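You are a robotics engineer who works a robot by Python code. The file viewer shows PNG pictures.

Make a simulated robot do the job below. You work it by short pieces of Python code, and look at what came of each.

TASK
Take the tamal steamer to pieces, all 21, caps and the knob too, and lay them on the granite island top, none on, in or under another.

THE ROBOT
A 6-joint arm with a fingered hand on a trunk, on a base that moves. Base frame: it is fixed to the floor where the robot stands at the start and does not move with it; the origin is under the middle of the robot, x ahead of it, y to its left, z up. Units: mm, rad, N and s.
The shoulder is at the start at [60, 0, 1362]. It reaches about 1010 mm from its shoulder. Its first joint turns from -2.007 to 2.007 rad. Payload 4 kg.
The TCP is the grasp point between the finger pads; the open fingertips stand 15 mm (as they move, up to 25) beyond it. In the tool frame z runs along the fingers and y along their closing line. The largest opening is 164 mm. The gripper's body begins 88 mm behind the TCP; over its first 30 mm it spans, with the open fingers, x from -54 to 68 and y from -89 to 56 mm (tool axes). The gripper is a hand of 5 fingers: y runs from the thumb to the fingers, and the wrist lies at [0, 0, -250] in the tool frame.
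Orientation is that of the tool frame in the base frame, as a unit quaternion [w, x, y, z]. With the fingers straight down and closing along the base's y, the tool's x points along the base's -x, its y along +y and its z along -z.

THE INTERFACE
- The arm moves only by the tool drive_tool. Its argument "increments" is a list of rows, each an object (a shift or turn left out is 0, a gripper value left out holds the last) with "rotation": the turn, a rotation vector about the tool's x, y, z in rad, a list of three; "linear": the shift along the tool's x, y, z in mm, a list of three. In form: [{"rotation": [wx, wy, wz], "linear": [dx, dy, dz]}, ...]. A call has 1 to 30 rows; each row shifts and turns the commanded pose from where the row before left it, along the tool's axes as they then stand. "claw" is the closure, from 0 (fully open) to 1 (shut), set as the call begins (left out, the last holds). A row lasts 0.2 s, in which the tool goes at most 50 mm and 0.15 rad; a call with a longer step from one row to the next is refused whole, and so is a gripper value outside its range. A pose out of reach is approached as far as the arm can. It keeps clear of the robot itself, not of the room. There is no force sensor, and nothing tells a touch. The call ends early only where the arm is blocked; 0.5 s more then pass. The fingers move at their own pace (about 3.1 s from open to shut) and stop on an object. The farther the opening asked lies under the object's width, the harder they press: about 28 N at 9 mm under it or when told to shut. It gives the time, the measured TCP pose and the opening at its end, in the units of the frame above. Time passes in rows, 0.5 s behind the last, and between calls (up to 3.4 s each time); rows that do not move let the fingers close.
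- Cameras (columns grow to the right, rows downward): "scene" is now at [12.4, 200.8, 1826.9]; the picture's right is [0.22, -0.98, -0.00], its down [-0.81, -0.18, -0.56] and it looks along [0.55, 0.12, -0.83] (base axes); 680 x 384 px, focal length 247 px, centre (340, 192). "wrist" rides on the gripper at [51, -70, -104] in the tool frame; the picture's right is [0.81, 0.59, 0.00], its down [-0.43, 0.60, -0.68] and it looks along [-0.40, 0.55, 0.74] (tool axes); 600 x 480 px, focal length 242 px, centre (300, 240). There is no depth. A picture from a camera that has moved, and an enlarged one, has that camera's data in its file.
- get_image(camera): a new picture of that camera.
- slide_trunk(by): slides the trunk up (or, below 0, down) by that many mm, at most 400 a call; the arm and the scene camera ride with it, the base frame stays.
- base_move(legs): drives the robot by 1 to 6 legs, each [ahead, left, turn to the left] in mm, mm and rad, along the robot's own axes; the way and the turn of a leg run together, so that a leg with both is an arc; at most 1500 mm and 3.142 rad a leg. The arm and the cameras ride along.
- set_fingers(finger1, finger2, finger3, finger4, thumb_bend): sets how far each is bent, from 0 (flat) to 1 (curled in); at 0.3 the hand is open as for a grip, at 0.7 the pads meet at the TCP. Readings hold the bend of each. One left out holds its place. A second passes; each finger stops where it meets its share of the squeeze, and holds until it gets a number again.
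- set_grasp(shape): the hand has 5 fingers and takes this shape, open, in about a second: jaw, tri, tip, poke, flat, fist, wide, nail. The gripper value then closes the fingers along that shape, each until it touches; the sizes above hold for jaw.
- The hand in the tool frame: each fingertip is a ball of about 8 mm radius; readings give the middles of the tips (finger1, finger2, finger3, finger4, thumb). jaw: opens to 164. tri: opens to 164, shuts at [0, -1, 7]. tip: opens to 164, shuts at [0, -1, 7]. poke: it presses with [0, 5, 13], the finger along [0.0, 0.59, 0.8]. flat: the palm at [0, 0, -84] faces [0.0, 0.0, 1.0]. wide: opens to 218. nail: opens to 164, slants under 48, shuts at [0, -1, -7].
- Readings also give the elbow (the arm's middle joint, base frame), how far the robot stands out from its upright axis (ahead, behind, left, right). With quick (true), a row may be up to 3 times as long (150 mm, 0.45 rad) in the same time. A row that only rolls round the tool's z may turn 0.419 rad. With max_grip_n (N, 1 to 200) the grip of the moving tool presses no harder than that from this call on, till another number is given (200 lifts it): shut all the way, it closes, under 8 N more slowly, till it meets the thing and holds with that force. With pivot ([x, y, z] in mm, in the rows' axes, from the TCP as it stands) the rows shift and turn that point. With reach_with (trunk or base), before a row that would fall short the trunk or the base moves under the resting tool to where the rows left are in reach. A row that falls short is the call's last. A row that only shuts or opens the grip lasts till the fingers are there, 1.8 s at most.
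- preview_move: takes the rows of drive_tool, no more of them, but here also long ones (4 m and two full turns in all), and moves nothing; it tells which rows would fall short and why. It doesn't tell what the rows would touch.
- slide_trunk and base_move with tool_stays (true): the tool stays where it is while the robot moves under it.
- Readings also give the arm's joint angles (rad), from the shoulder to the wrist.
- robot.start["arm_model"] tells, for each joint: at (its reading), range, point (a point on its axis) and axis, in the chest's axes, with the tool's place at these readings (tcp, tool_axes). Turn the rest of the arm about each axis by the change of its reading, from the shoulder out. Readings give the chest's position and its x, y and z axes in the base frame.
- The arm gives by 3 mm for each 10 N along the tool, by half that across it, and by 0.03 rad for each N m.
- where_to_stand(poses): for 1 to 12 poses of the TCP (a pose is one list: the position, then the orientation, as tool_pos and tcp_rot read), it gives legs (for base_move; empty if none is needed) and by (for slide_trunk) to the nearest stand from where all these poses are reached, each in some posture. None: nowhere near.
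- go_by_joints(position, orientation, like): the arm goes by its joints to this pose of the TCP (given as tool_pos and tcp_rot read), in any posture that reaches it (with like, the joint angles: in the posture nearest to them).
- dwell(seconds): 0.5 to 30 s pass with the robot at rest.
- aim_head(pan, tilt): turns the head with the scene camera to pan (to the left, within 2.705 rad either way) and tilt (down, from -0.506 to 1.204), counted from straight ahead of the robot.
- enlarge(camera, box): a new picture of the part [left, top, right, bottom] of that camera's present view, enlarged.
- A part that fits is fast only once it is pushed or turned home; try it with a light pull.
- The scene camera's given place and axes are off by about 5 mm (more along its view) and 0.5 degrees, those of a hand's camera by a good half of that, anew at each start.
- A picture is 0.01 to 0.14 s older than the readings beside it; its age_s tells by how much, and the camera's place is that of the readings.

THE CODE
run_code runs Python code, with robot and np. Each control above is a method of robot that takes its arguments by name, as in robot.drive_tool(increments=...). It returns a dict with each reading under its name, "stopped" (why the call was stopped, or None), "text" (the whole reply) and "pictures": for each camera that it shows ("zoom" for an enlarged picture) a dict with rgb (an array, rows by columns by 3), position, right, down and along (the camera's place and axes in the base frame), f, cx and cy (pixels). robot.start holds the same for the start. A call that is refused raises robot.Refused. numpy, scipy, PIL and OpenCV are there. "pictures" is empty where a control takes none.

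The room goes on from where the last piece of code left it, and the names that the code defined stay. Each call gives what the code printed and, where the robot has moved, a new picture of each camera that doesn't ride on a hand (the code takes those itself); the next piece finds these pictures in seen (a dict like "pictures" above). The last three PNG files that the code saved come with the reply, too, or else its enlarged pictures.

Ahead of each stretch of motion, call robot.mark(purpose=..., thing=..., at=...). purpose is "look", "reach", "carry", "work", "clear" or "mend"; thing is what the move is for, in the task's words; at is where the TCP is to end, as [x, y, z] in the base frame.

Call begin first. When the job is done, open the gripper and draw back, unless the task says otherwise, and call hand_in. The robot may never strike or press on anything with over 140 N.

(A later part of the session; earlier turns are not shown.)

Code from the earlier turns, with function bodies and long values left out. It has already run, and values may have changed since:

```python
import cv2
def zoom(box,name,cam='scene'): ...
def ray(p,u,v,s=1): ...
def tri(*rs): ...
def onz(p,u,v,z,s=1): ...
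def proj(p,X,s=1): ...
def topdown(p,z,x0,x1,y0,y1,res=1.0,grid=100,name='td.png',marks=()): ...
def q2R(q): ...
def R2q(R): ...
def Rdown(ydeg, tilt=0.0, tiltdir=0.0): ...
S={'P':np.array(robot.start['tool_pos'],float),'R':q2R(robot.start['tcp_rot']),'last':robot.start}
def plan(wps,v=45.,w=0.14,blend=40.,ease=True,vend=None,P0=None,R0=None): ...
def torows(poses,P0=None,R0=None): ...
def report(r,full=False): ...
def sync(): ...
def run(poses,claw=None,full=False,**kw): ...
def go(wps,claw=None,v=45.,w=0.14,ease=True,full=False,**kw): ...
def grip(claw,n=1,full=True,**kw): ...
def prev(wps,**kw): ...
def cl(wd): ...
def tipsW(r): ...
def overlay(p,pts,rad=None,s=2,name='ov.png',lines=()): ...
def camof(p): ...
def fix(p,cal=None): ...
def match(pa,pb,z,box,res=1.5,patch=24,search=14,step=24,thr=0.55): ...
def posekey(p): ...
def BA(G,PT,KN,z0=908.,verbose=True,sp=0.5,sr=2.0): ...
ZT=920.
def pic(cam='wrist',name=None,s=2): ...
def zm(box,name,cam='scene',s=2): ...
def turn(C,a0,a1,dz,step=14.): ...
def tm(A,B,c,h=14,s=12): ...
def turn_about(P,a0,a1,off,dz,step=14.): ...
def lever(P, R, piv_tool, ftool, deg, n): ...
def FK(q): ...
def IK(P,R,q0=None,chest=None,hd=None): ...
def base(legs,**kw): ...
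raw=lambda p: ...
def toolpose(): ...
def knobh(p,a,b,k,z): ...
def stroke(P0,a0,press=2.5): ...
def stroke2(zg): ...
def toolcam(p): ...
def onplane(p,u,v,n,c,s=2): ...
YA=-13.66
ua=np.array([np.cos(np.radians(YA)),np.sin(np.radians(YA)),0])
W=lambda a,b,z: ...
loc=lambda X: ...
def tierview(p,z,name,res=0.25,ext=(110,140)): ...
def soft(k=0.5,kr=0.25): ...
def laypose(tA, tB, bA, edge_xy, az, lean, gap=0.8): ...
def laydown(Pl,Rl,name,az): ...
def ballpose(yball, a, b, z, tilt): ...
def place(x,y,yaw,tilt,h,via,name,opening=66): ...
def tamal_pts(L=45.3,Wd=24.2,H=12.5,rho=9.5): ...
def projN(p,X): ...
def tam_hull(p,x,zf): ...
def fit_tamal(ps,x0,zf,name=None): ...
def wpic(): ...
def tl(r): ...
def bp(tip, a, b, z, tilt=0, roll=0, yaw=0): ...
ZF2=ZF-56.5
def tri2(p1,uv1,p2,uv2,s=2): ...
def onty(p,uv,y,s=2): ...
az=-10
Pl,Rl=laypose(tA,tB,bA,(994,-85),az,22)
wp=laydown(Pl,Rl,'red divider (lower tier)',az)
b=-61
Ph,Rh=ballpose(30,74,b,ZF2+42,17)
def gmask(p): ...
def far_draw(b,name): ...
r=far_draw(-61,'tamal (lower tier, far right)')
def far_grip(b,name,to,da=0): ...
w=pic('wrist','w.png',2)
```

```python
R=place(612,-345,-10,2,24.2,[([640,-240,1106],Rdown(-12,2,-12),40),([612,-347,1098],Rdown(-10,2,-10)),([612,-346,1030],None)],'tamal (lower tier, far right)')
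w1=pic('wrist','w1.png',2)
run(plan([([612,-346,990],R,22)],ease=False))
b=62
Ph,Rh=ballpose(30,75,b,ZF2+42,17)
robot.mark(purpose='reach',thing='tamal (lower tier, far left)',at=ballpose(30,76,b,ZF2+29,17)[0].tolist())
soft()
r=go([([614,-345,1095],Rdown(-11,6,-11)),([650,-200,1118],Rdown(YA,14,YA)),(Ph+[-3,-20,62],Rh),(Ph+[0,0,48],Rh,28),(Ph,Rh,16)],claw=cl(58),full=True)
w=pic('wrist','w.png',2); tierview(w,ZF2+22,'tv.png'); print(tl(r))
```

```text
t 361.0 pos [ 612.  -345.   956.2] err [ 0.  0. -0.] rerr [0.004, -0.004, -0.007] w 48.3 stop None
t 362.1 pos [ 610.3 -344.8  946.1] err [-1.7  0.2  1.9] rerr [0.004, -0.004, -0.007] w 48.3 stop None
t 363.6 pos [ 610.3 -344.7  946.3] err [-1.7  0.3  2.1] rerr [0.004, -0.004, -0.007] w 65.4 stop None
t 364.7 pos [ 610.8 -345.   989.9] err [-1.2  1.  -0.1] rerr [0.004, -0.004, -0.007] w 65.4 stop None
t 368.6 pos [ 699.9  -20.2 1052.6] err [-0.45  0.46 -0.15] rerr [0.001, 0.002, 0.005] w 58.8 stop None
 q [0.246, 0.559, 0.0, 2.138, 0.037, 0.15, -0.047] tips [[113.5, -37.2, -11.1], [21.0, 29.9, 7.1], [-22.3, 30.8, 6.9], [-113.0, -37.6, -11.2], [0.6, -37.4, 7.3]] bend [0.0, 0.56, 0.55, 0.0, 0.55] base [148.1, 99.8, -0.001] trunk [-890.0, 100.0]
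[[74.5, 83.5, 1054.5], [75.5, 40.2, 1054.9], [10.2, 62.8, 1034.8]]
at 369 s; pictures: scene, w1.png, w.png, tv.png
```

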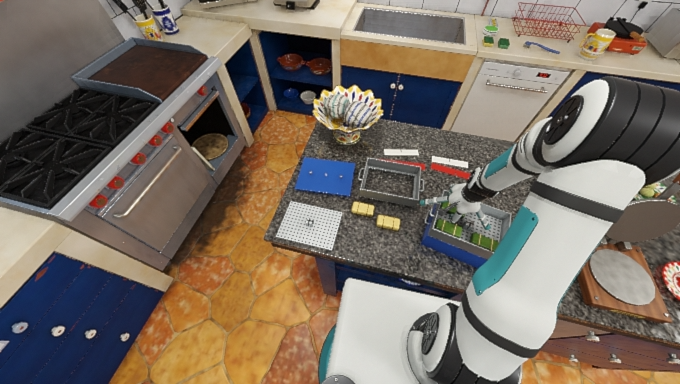

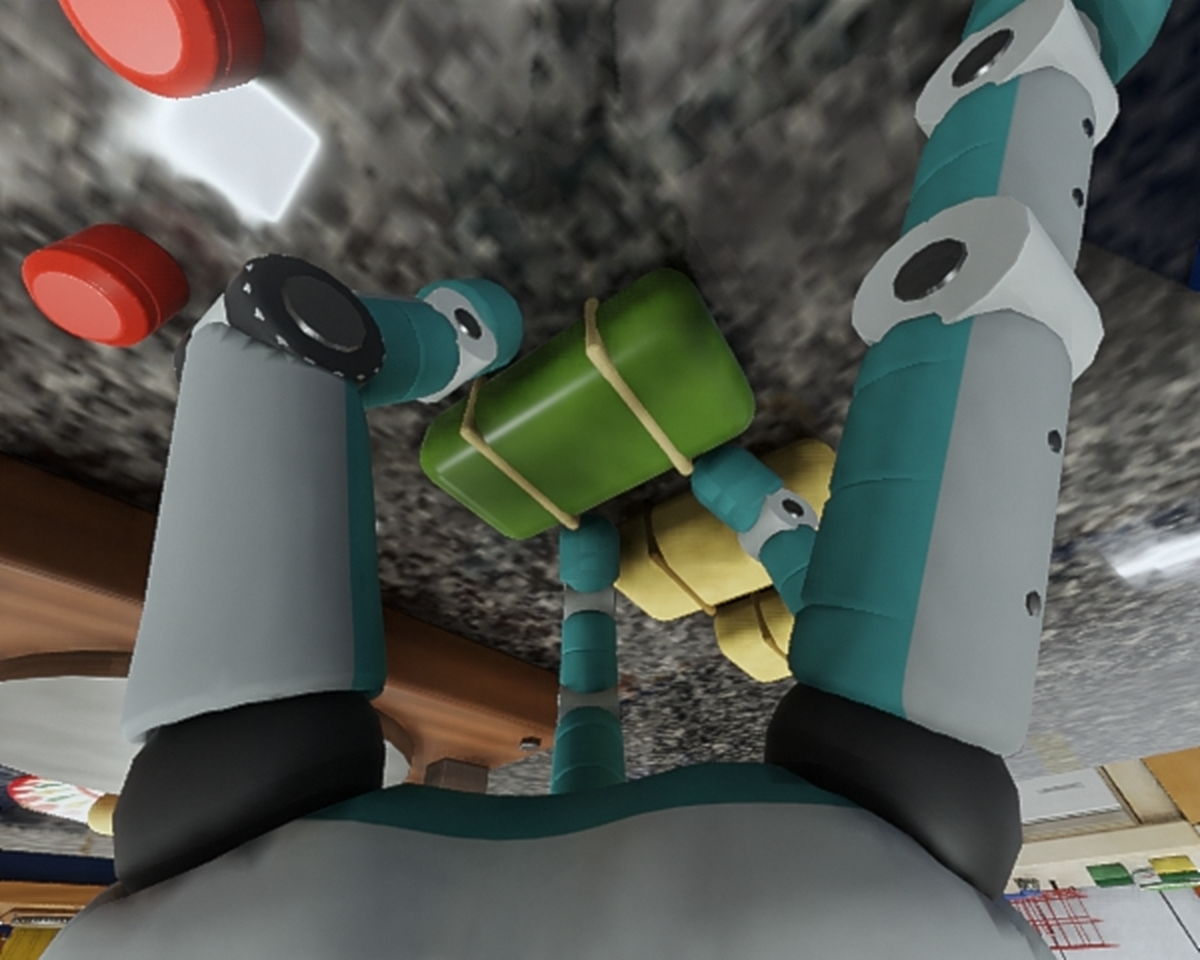

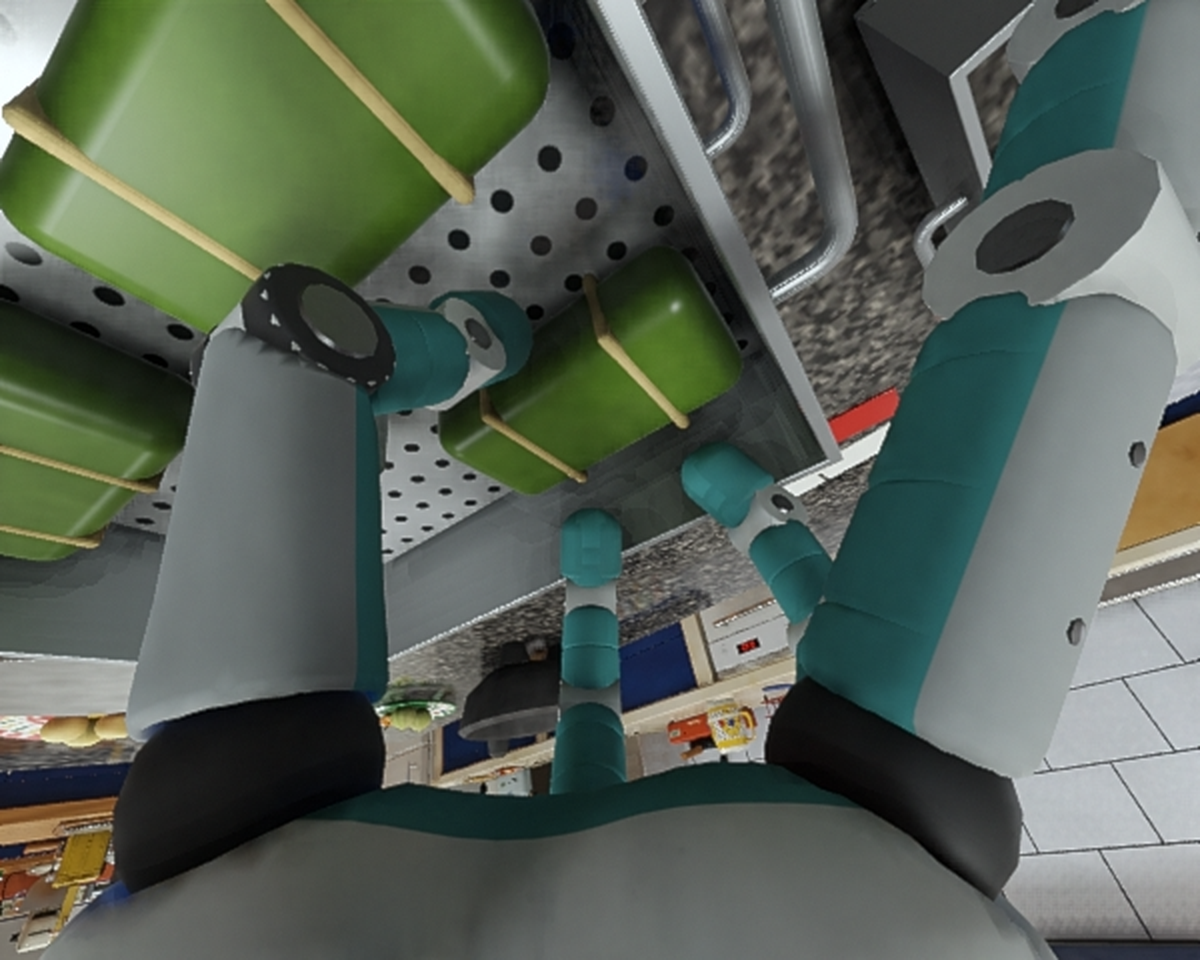

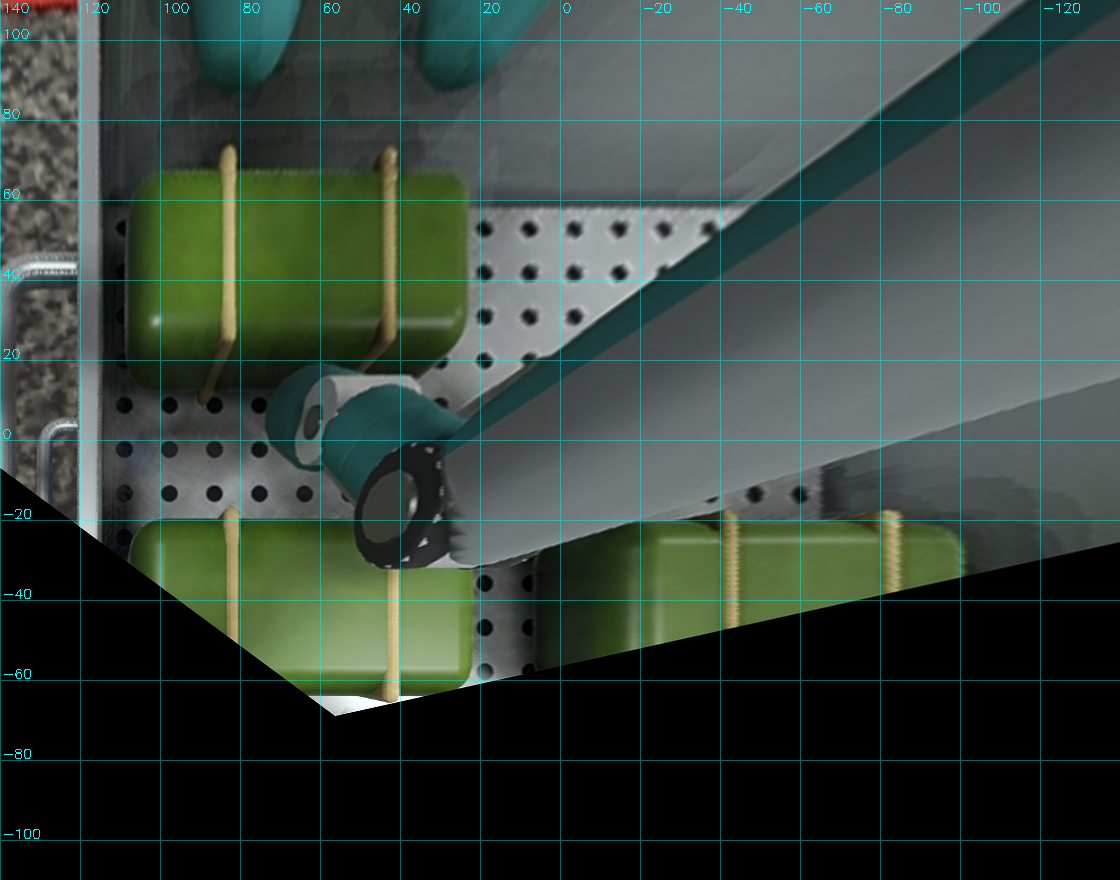

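```python
soft(0.5,0.3)
r=far_draw(63,'tamal (lower tier, far left)')
w=pic('wrist','w.png',2); tierview(w,ZF2+22,'tv.png')
```

```text
t 369.5 pos [ 700.   -19.6 1043.6] err [-0.59  0.08  3.85] rerr [-0.001, -0.005, 0.005] w 58.5 stop None
[[73.8, 84.8, 1045.5], [73.8, 41.2, 1046.2], [10.3, 63.4, 1025.5]]
t 370.9 pos [ 683.8  -14.8 1047.7] err [0.47 0.69 0.18] rerr [0.001, -0.006, -0.003] w 59.4 stop None
[[56.6, 84.8, 1043.1], [58.0, 41.0, 1043.7], [-8.8, 63.9, 1039.3]]
at 371 s; pictures: scene, w.png, tv.png
```

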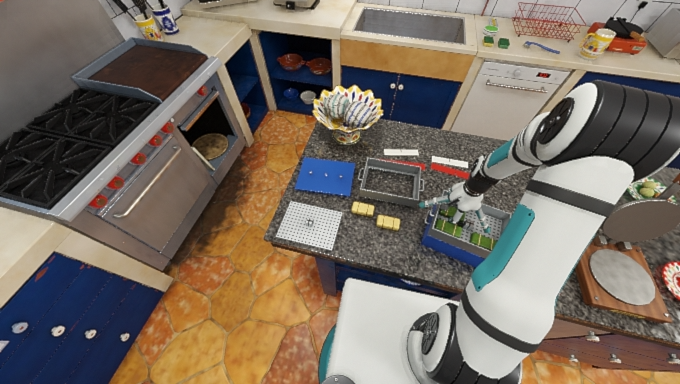

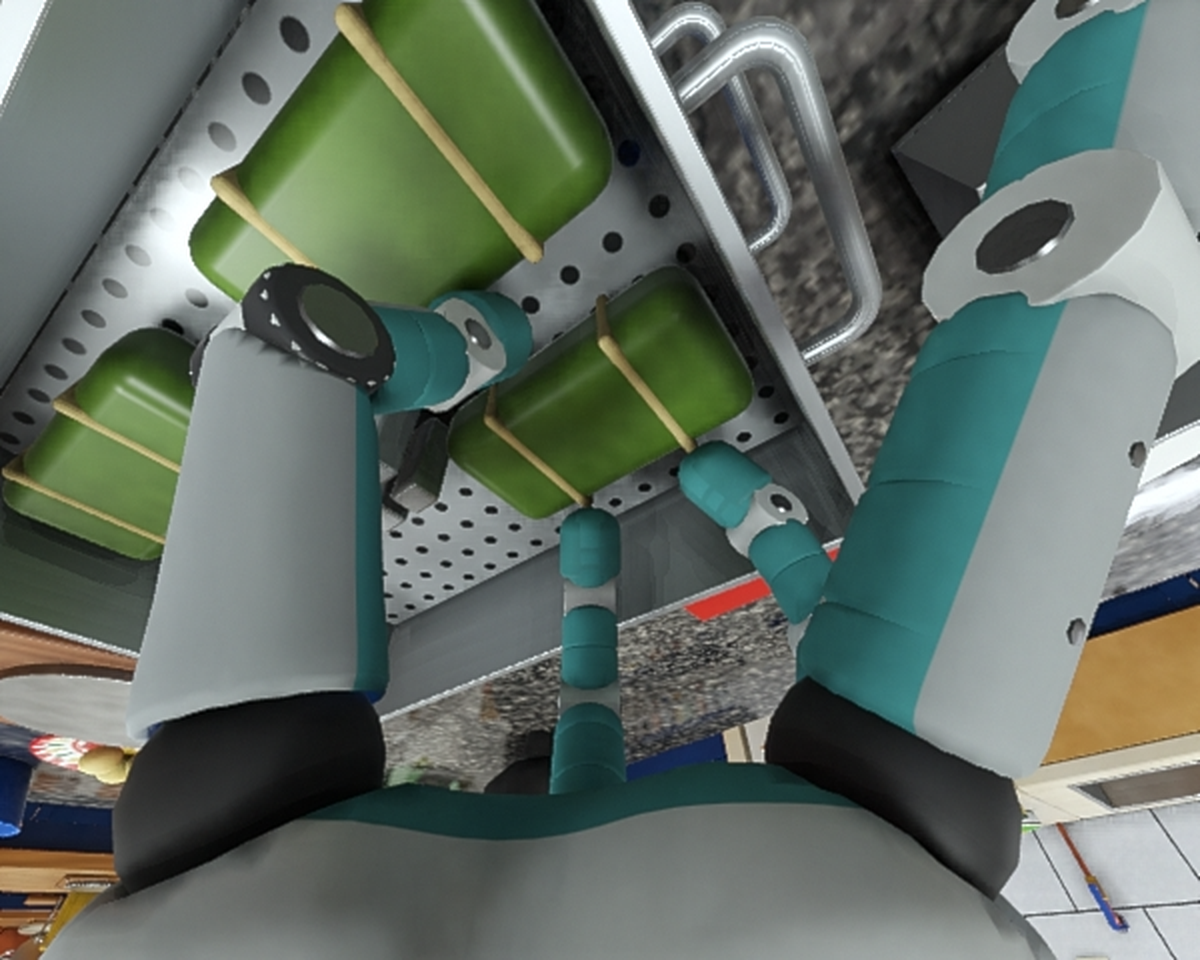

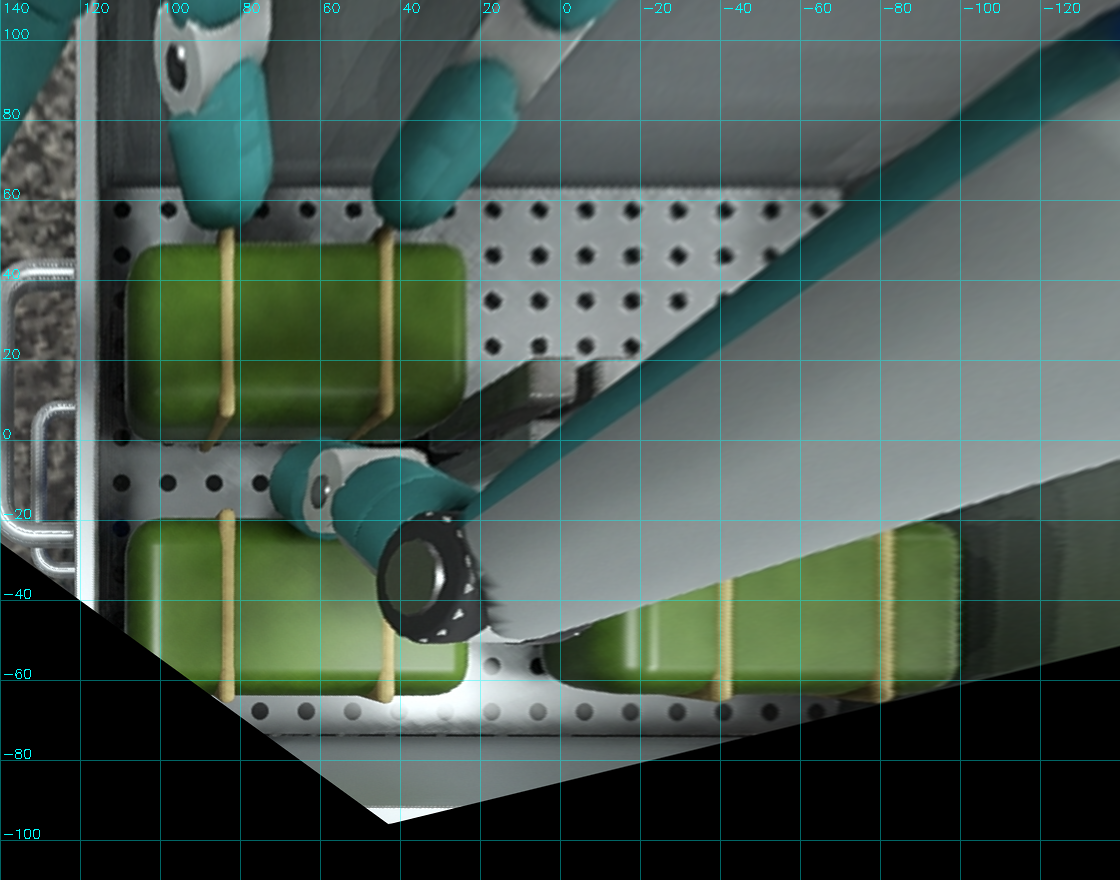

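```python
hg=far_grip(63,'tamal (lower tier, far left)',(612,310),da=-1.3)
w=pic('wrist','w.png',2)
```

```text
t 372.1 pos [ 689.6  -15.5 1037.1] err [ 1.61  1.12 -0.08] rerr [-0.004, 0.001, -0.003] w 62.7 stop None
[[65.0, 87.2, 1031.6], [64.5, 42.2, 1030.8], [-6.3, 64.5, 1029.9]]
t 373.6 pos [ 689.3  -15.5 1036.9] err [ 1.31  1.12 -0.28] rerr [-0.004, 0.001, -0.003] w 49.8 stop None
 q [0.241, 0.651, 0.0, 1.965, -0.009, 0.489, 0.007] tips [[100.7, -32.7, -1.9], [17.7, 25.5, 5.7], [-18.1, 25.4, 6.3], [-102.7, -32.5, -1.3], [0.3, -31.2, 6.5]] bend [0.16, 0.59, 0.59, 0.15, 0.58] base [148.1, 99.8, -0.001] trunk [-890.0, 100.0]
[[58.2, 82.0, 1032.0], [58.1, 46.2, 1031.6], [1.6, 64.7, 1029.3]]
h 23.40000000000009
t 375.0 pos [ 687.   -16.7 1099.5] err [-0.99 -0.08  0.32] rerr [-0.004, 0.001, -0.003] w 49.3 stop None
 q [0.243, 0.511, 0.0, 1.988, -0.007, 0.606, 0.003] tips [[90.0, -28.8, 4.5], [18.2, 23.6, 5.6], [-18.1, 25.4, 6.3], [-90.2, -29.5, 5.8], [0.3, -31.2, 6.5]] bend [0.27, 0.59, 0.59, 0.26, 0.58] base [148.1, 99.8, -0.001] trunk [-890.0, 100.0]
at 375 s; pictures: scene, w.png
```

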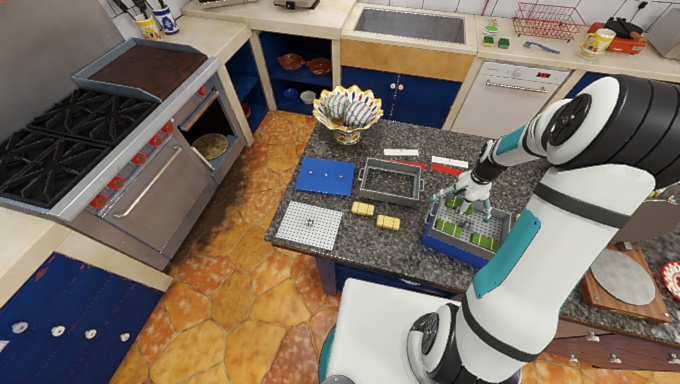

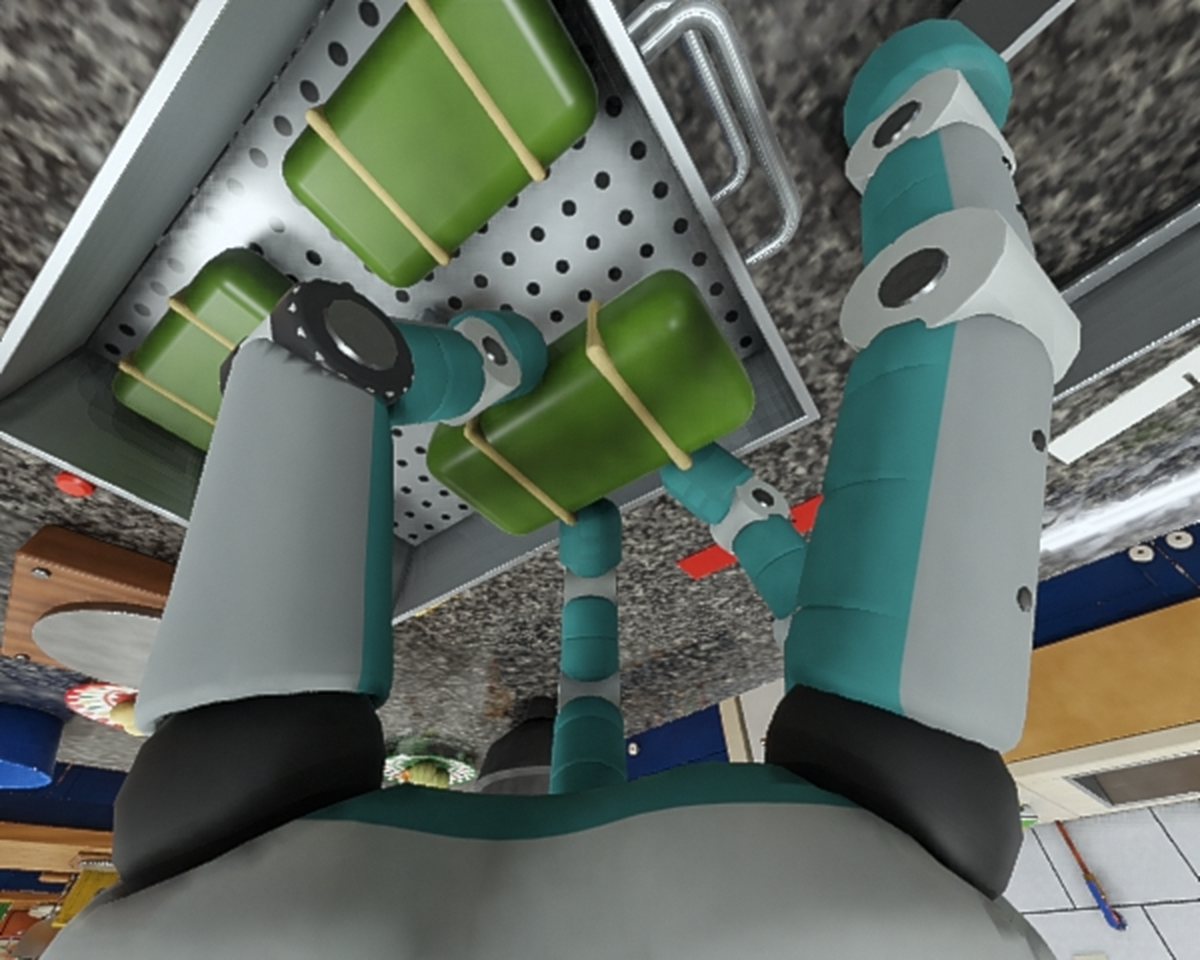

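```python
R=place(612,312,-3,2,22.8,[([672,80,1106],Rdown(-12,2,-12),40),([640,220,1085],Rdown(-6,2,-6))],'tamal (lower tier, far left)')
w1=pic('wrist','w1.png',2)
run(plan([([612,312,984],R,22)],ease=False))
P1,R1=ballpose(-63,-73,63,ZF2+43,-8)
robot.mark(purpose='reach',thing='tamal (lower tier, near left)',at=ballpose(-63,-75,63,ZF2+30,-8)[0].tolist())
soft()
r=go([([622,235,1085],Rdown(-8,-2,-8)),(P1+[-3,65,58],R1),(P1+[0,0,45],R1),(P1,R1,18)],claw=cl(110),full=True)
print(tl(r)); w=pic('wrist','w.png',2); tierview(w,ZF2+22,'tv.png'); print(loc(w['position']),fit_tamal([w],[-42,63,0],ZF2))
```

```text
t 377.9 pos [612.8 311.4 955.7] err [ 0.8 -0.6  0.9] rerr [0.001, 0.001, -0.004] w 48.7 stop None
t 379.0 pos [613.6 312.  945.2] err [1.6 0.  2.4] rerr [0.001, 0.001, -0.004] w 50.0 stop None
t 380.5 pos [613.9 311.9 944.7] err [ 1.9 -0.1  1.9] rerr [0.001, 0.001, -0.004] w 65.6 stop None
t 381.4 pos [612.4 314.1 986.1] err [0.4 2.1 2.1] rerr [0.001, 0.001, -0.001] w 65.8 stop None
t 384.4 pos [ 649.1   -8.  1051.3] err [ 1.18 -1.12 -2.67] rerr [0.001, -0.002, -0.002] w 110.1 stop None
 q [0.246, 0.632, 0.0, 1.957, 0.003, 0.693, -0.01] tips [[112.3, -37.2, -10.9], [37.2, 50.6, 7.6], [-37.0, 50.3, 7.6], [-111.4, -35.5, -9.7], [0.3, -62.4, 7.6]] bend [0.0, 0.43, 0.43, 0.0, 0.44] base [148.1, 99.8, -0.001] trunk [-890.0, 100.0]
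[[40.8, 99.3, 1036.9], [40.4, 25.1, 1036.8], [-71.2, 62.6, 1052.4]]
[ -60.55  113.23 1160.1 ] (array([-43.42,  61.69,  -1.76]), 116)
at 384 s; pictures: scene, w1.png, w.png, tv.png
```

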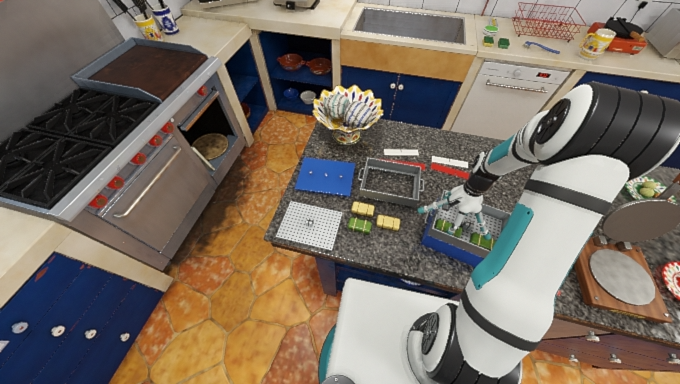

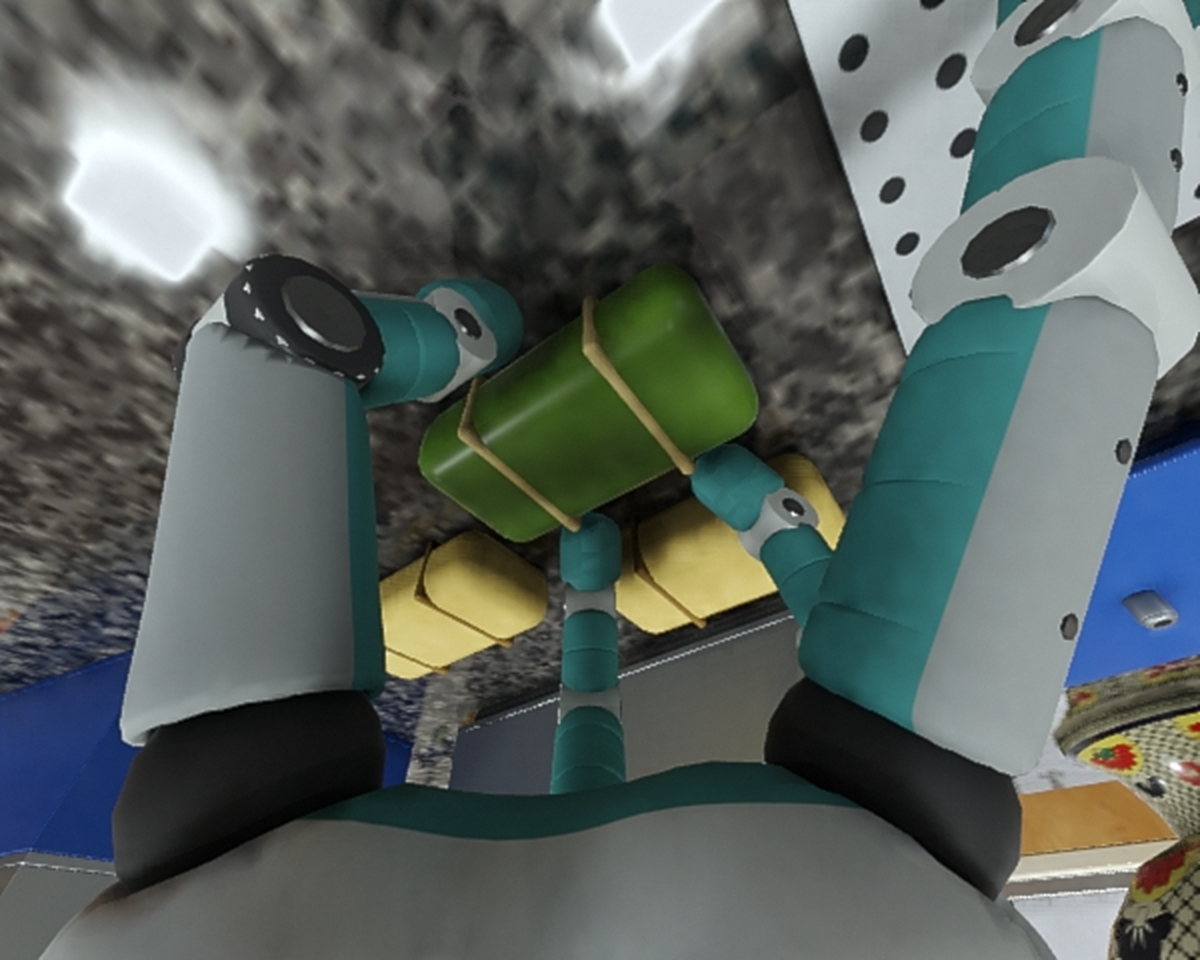

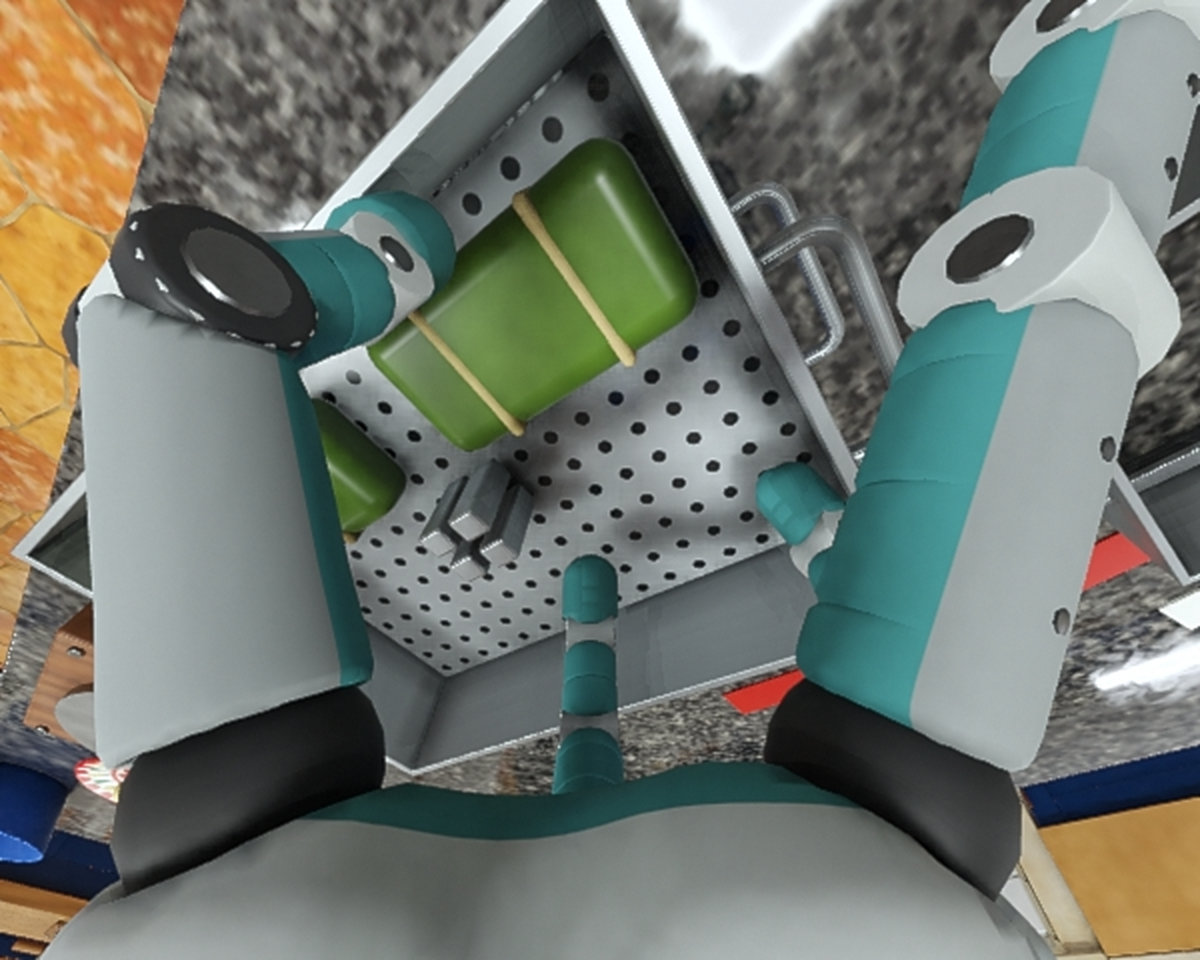

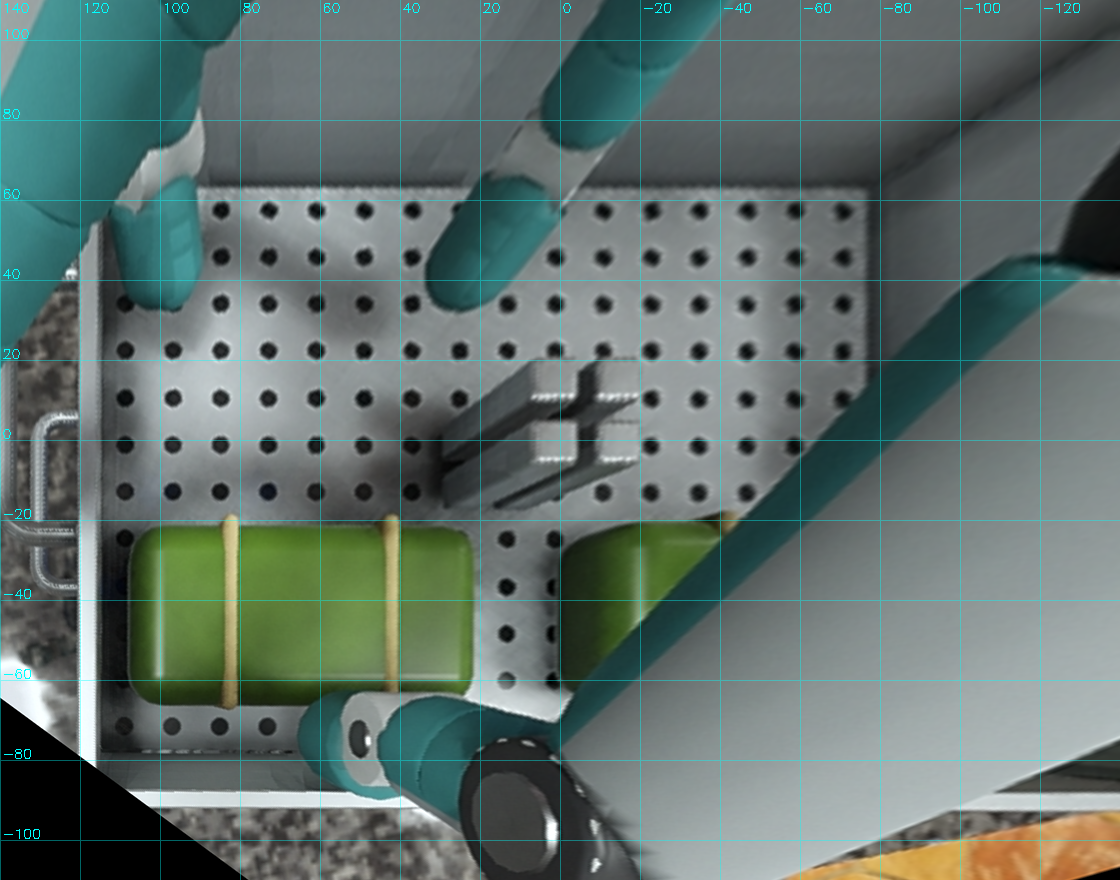

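```python
def near_draw(b,name):
    robot.mark(purpose='work',thing=name,at=W(-19,b,ZF2+24).tolist())
    r=run([ballpose(-63,a,b,ZF2+z,-8) for a,z in [(-75,37),(-75.8,32),(-75.6,28.7)]]); print(tl(r))
    if abs(r['tool_pos'][2]-S['P'][2])<2.5 and tl(r)[2][0]<-72.5:
        P0=loc(S['P'])
        rows=[(W(P0[0]+(-19-P0[0])*s,b,P0[2]+(ZF2+24-P0[2])*u),Rdown(YA,-8+5*t,YA)) for s,u,t in [(0.1,.3,.15),(.3,.7,.4),(.6,1,.7),(.85,1,.9),(1,1,1)]]
        r=run(rows,claw=cl(64),full=True); print(tl(r))
    return r
soft(0.7,0.3)
r=near_draw(62.5,'tamal (lower tier, near left)')
w=pic('wrist','w.png',2)
```

```text
t 385.5 pos [ 645.7   -6.8 1040.9] err [ 0.43 -0.05  1.23] rerr [0.004, 0.003, -0.001] w 110.1 stop None
[[37.1, 99.8, 1026.3], [36.8, 25.6, 1026.1], [-74.8, 62.9, 1042.3]]
t 387.0 pos [ 638.    -5.1 1038.2] err [-0.8   0.08  0.7 ] rerr [-0.001, 0.006, 0.002] w 65.3 stop None
 q [0.244, 0.606, 0.0, 2.058, -0.005, 0.534, -0.002] tips [[104.1, -34.3, -3.9], [19.8, 26.2, 3.7], [-17.8, 25.0, 4.8], [-104.3, -34.0, -3.1], [0.3, -39.7, 4.5]] bend [0.13, 0.59, 0.59, 0.13, 0.53] base [148.1, 99.8, -0.001] trunk [-890.0, 100.0]
[[6.1, 82.2, 1032.9], [4.9, 44.6, 1032.0], [-59.7, 62.6, 1036.0]]
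at 387 s; pictures: scene, w.png
```

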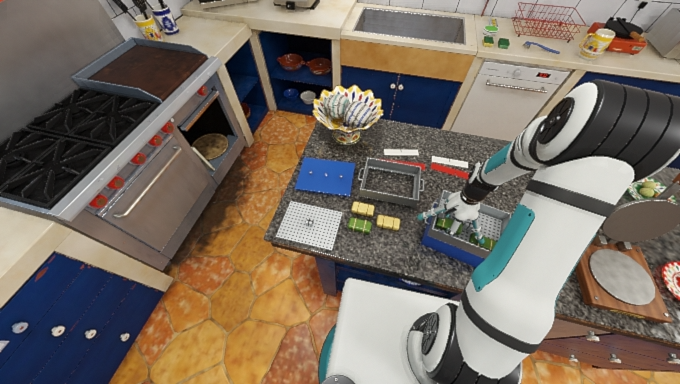

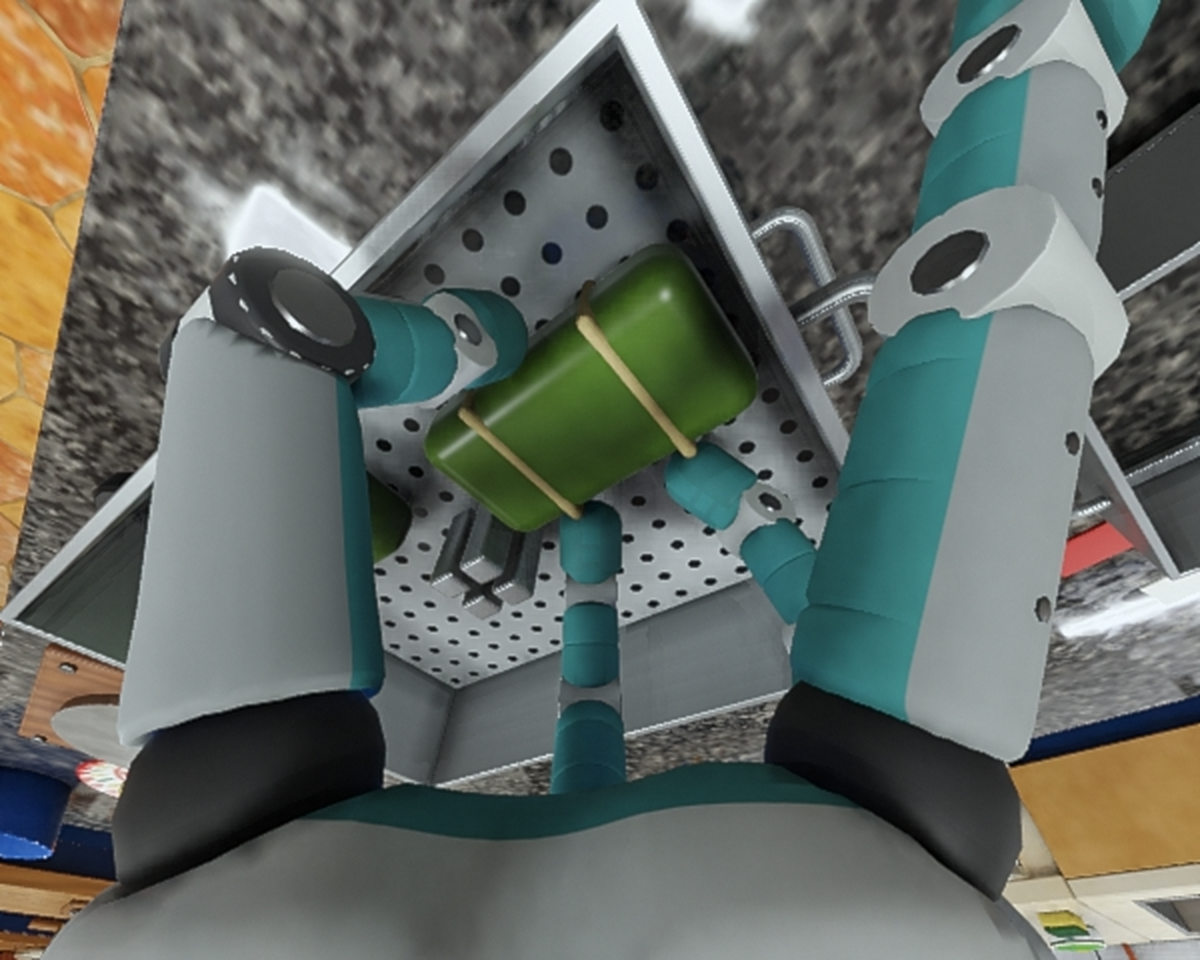

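```python
r=robot.set_fingers(finger1=0.0,finger4=0.0,finger2=0.68,finger3=0.68,thumb_bend=0.68); report(r,True); print(tl(r))
hg=r['tool_pos'][2]-ZF2; print('h',hg)
robot.mark(purpose='carry',thing='tamal (lower tier, near left)',at=[574,202,ZT+hg])
r=go([(S['P']+3*ua+[0,0,20],None,14),(S['P']+3*ua+[0,0,62],None,25)],full=True)
w=pic('wrist','w.png',2)
```

```text
t 388.3 pos [ 638.3   -4.7 1038.2] err [-0.5   0.48  0.7 ] rerr [0.002, 0.002, -0.001] w 96.8 stop None
 q [0.246, 0.606, 0.0, 2.058, 0.005, 0.534, -0.012] tips [[110.6, -35.9, -8.9], [17.0, 24.7, 7.6], [-17.9, 26.3, 5.5], [-107.7, -35.3, -5.8], [-0.3, -33.8, 10.2]] bend [0.09, 0.59, 0.59, 0.1, 0.61] base [148.1, 99.8, -0.001] trunk [-890.0, 100.0]
[[4.7, 79.8, 1029.3], [6.3, 44.9, 1031.2], [-53.9, 62.6, 1029.9]]
h 24.700000000000045
t 389.6 pos [ 642.    -4.  1098.2] err [ 0.29  1.89 -1.3 ] rerr [0.004, -0.0, 0.001] w 97.3 stop None
 q [0.244, 0.468, 0.0, 2.068, 0.003, 0.66, -0.009] tips [[110.3, -36.0, -9.8], [18.3, 25.0, 7.3], [-17.8, 27.1, 5.4], [-107.7, -35.3, -5.8], [-0.3, -33.8, 10.2]] bend [0.08, 0.59, 0.59, 0.09, 0.61] base [148.1, 99.8, -0.001] trunk [-890.0, 100.0]
at 390 s; pictures: scene, w.png
```

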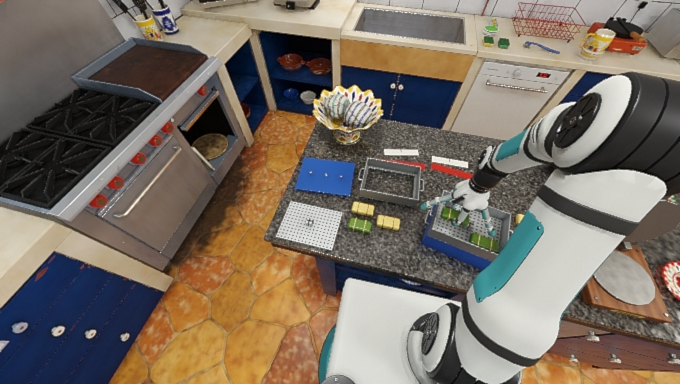

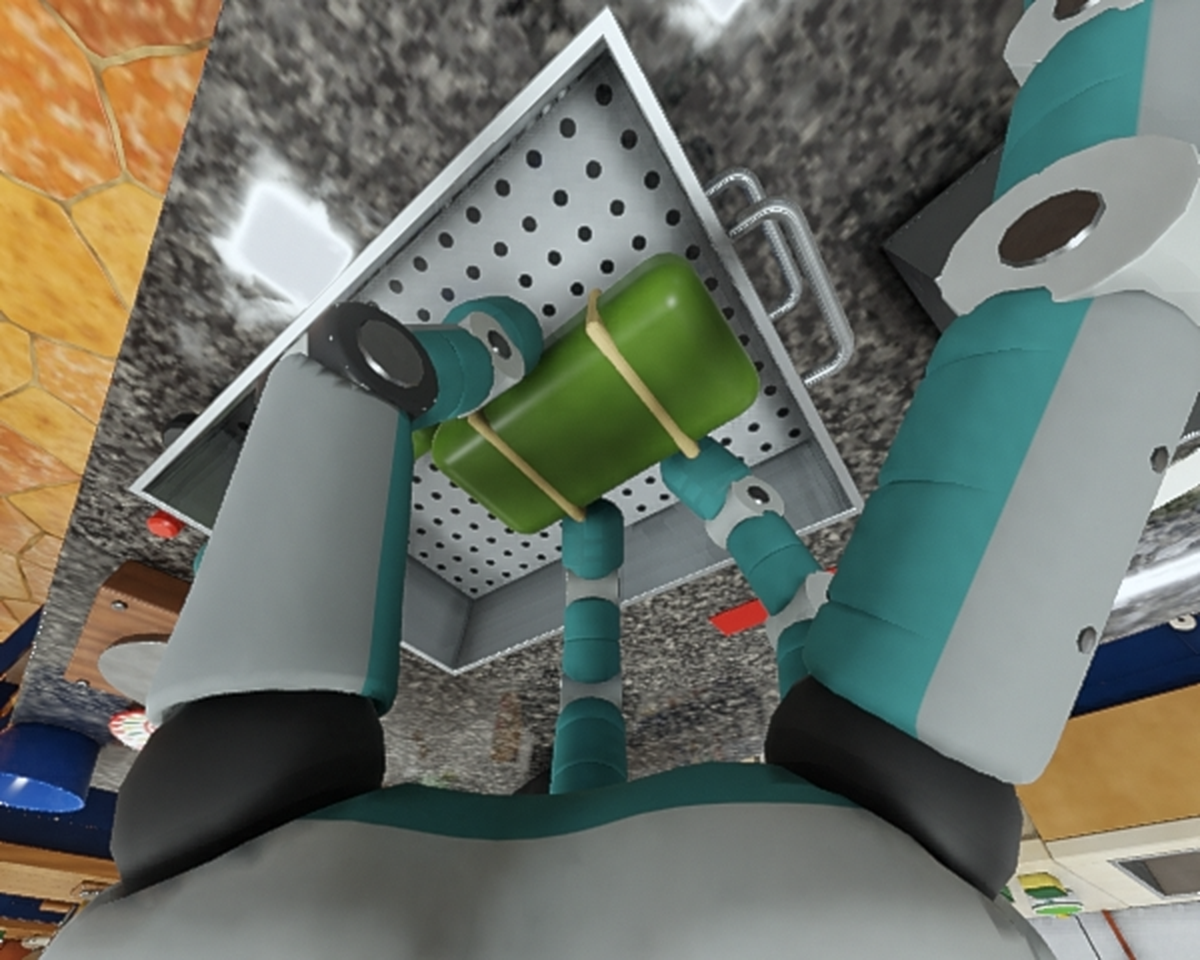

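```python
R=place(574,202,-3,-3,24.3,[([618,95,1108],Rdown(-10,-3,-10),40),([578,205,1098],Rdown(-3,-3,-3)),([574,203,1030],None)],'tamal (lower tier, near left)')
w1=pic('wrist','w1.png',2)
run(plan([([574,203,986],R,22)],ease=False))
P1,R1=ballpose(-63,-73,-61,ZF2+43,-8)
robot.mark(purpose='reach',thing='tamal (lower tier, near right)',at=ballpose(-63,-75,-61,ZF2+30,-8)[0].tolist())
soft()
r=go([([578,200,1095],Rdown(-6,-5,-6)),([600,90,1114],R1),(P1+[-3,35,60],R1),(P1+[0,0,45],R1),(P1,R1,18)],claw=cl(110),full=True)
print(tl(r)); w=pic('wrist','w.png',2); tierview(w,ZF2+22,'tv.png'); print(loc(w['position']),fit_tamal([w],[-42,-61,0],ZF2))
```

```text
t 392.2 pos [574.1 201.4 956.6] err [ 0.1 -0.6  0.3] rerr [0.0, 0.003, -0.003] w 97.3 stop None
t 393.2 pos [574.7 202.3 946.4] err [0.7 0.3 2.1] rerr [0.004, 0.001, -0.003] w 97.3 stop None
t 394.9 pos [573.8 201.6 945.5] err [-0.2 -0.4  1.2] rerr [0.001, 0.001, -0.0] w 70.3 stop None
t 395.8 pos [573.5 201.3 986.5] err [-0.5 -1.7  0.5] rerr [0.001, 0.001, -0.0] w 66.6 stop None
t 399.0 pos [ 618.1 -127.6 1054.4] err [-0.53 -0.22  0.43] rerr [-0.0, 0.002, 0.007] w 110.0 stop None
 q [0.494, 0.648, 0.0, 1.911, -0.052, 0.717, -0.218] tips [[113.1, -36.2, -11.1], [37.0, 50.4, 7.1], [-37.0, 51.1, 5.6], [-112.5, -37.0, -11.0], [-0.2, -63.5, 6.8]] bend [0.0, 0.43, 0.43, 0.0, 0.44] base [148.1, 99.8, -0.001] trunk [-890.0, 100.0]
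[[38.4, -24.0, 1040.3], [39.9, -98.0, 1041.7], [-74.0, -62.0, 1056.6]]
[ -63.24   -9.88 1163.7 ] (array([-42.71, -59.52,   0.05]), 100)
at 399 s; pictures: scene, w1.png, w.png, tv.png
```

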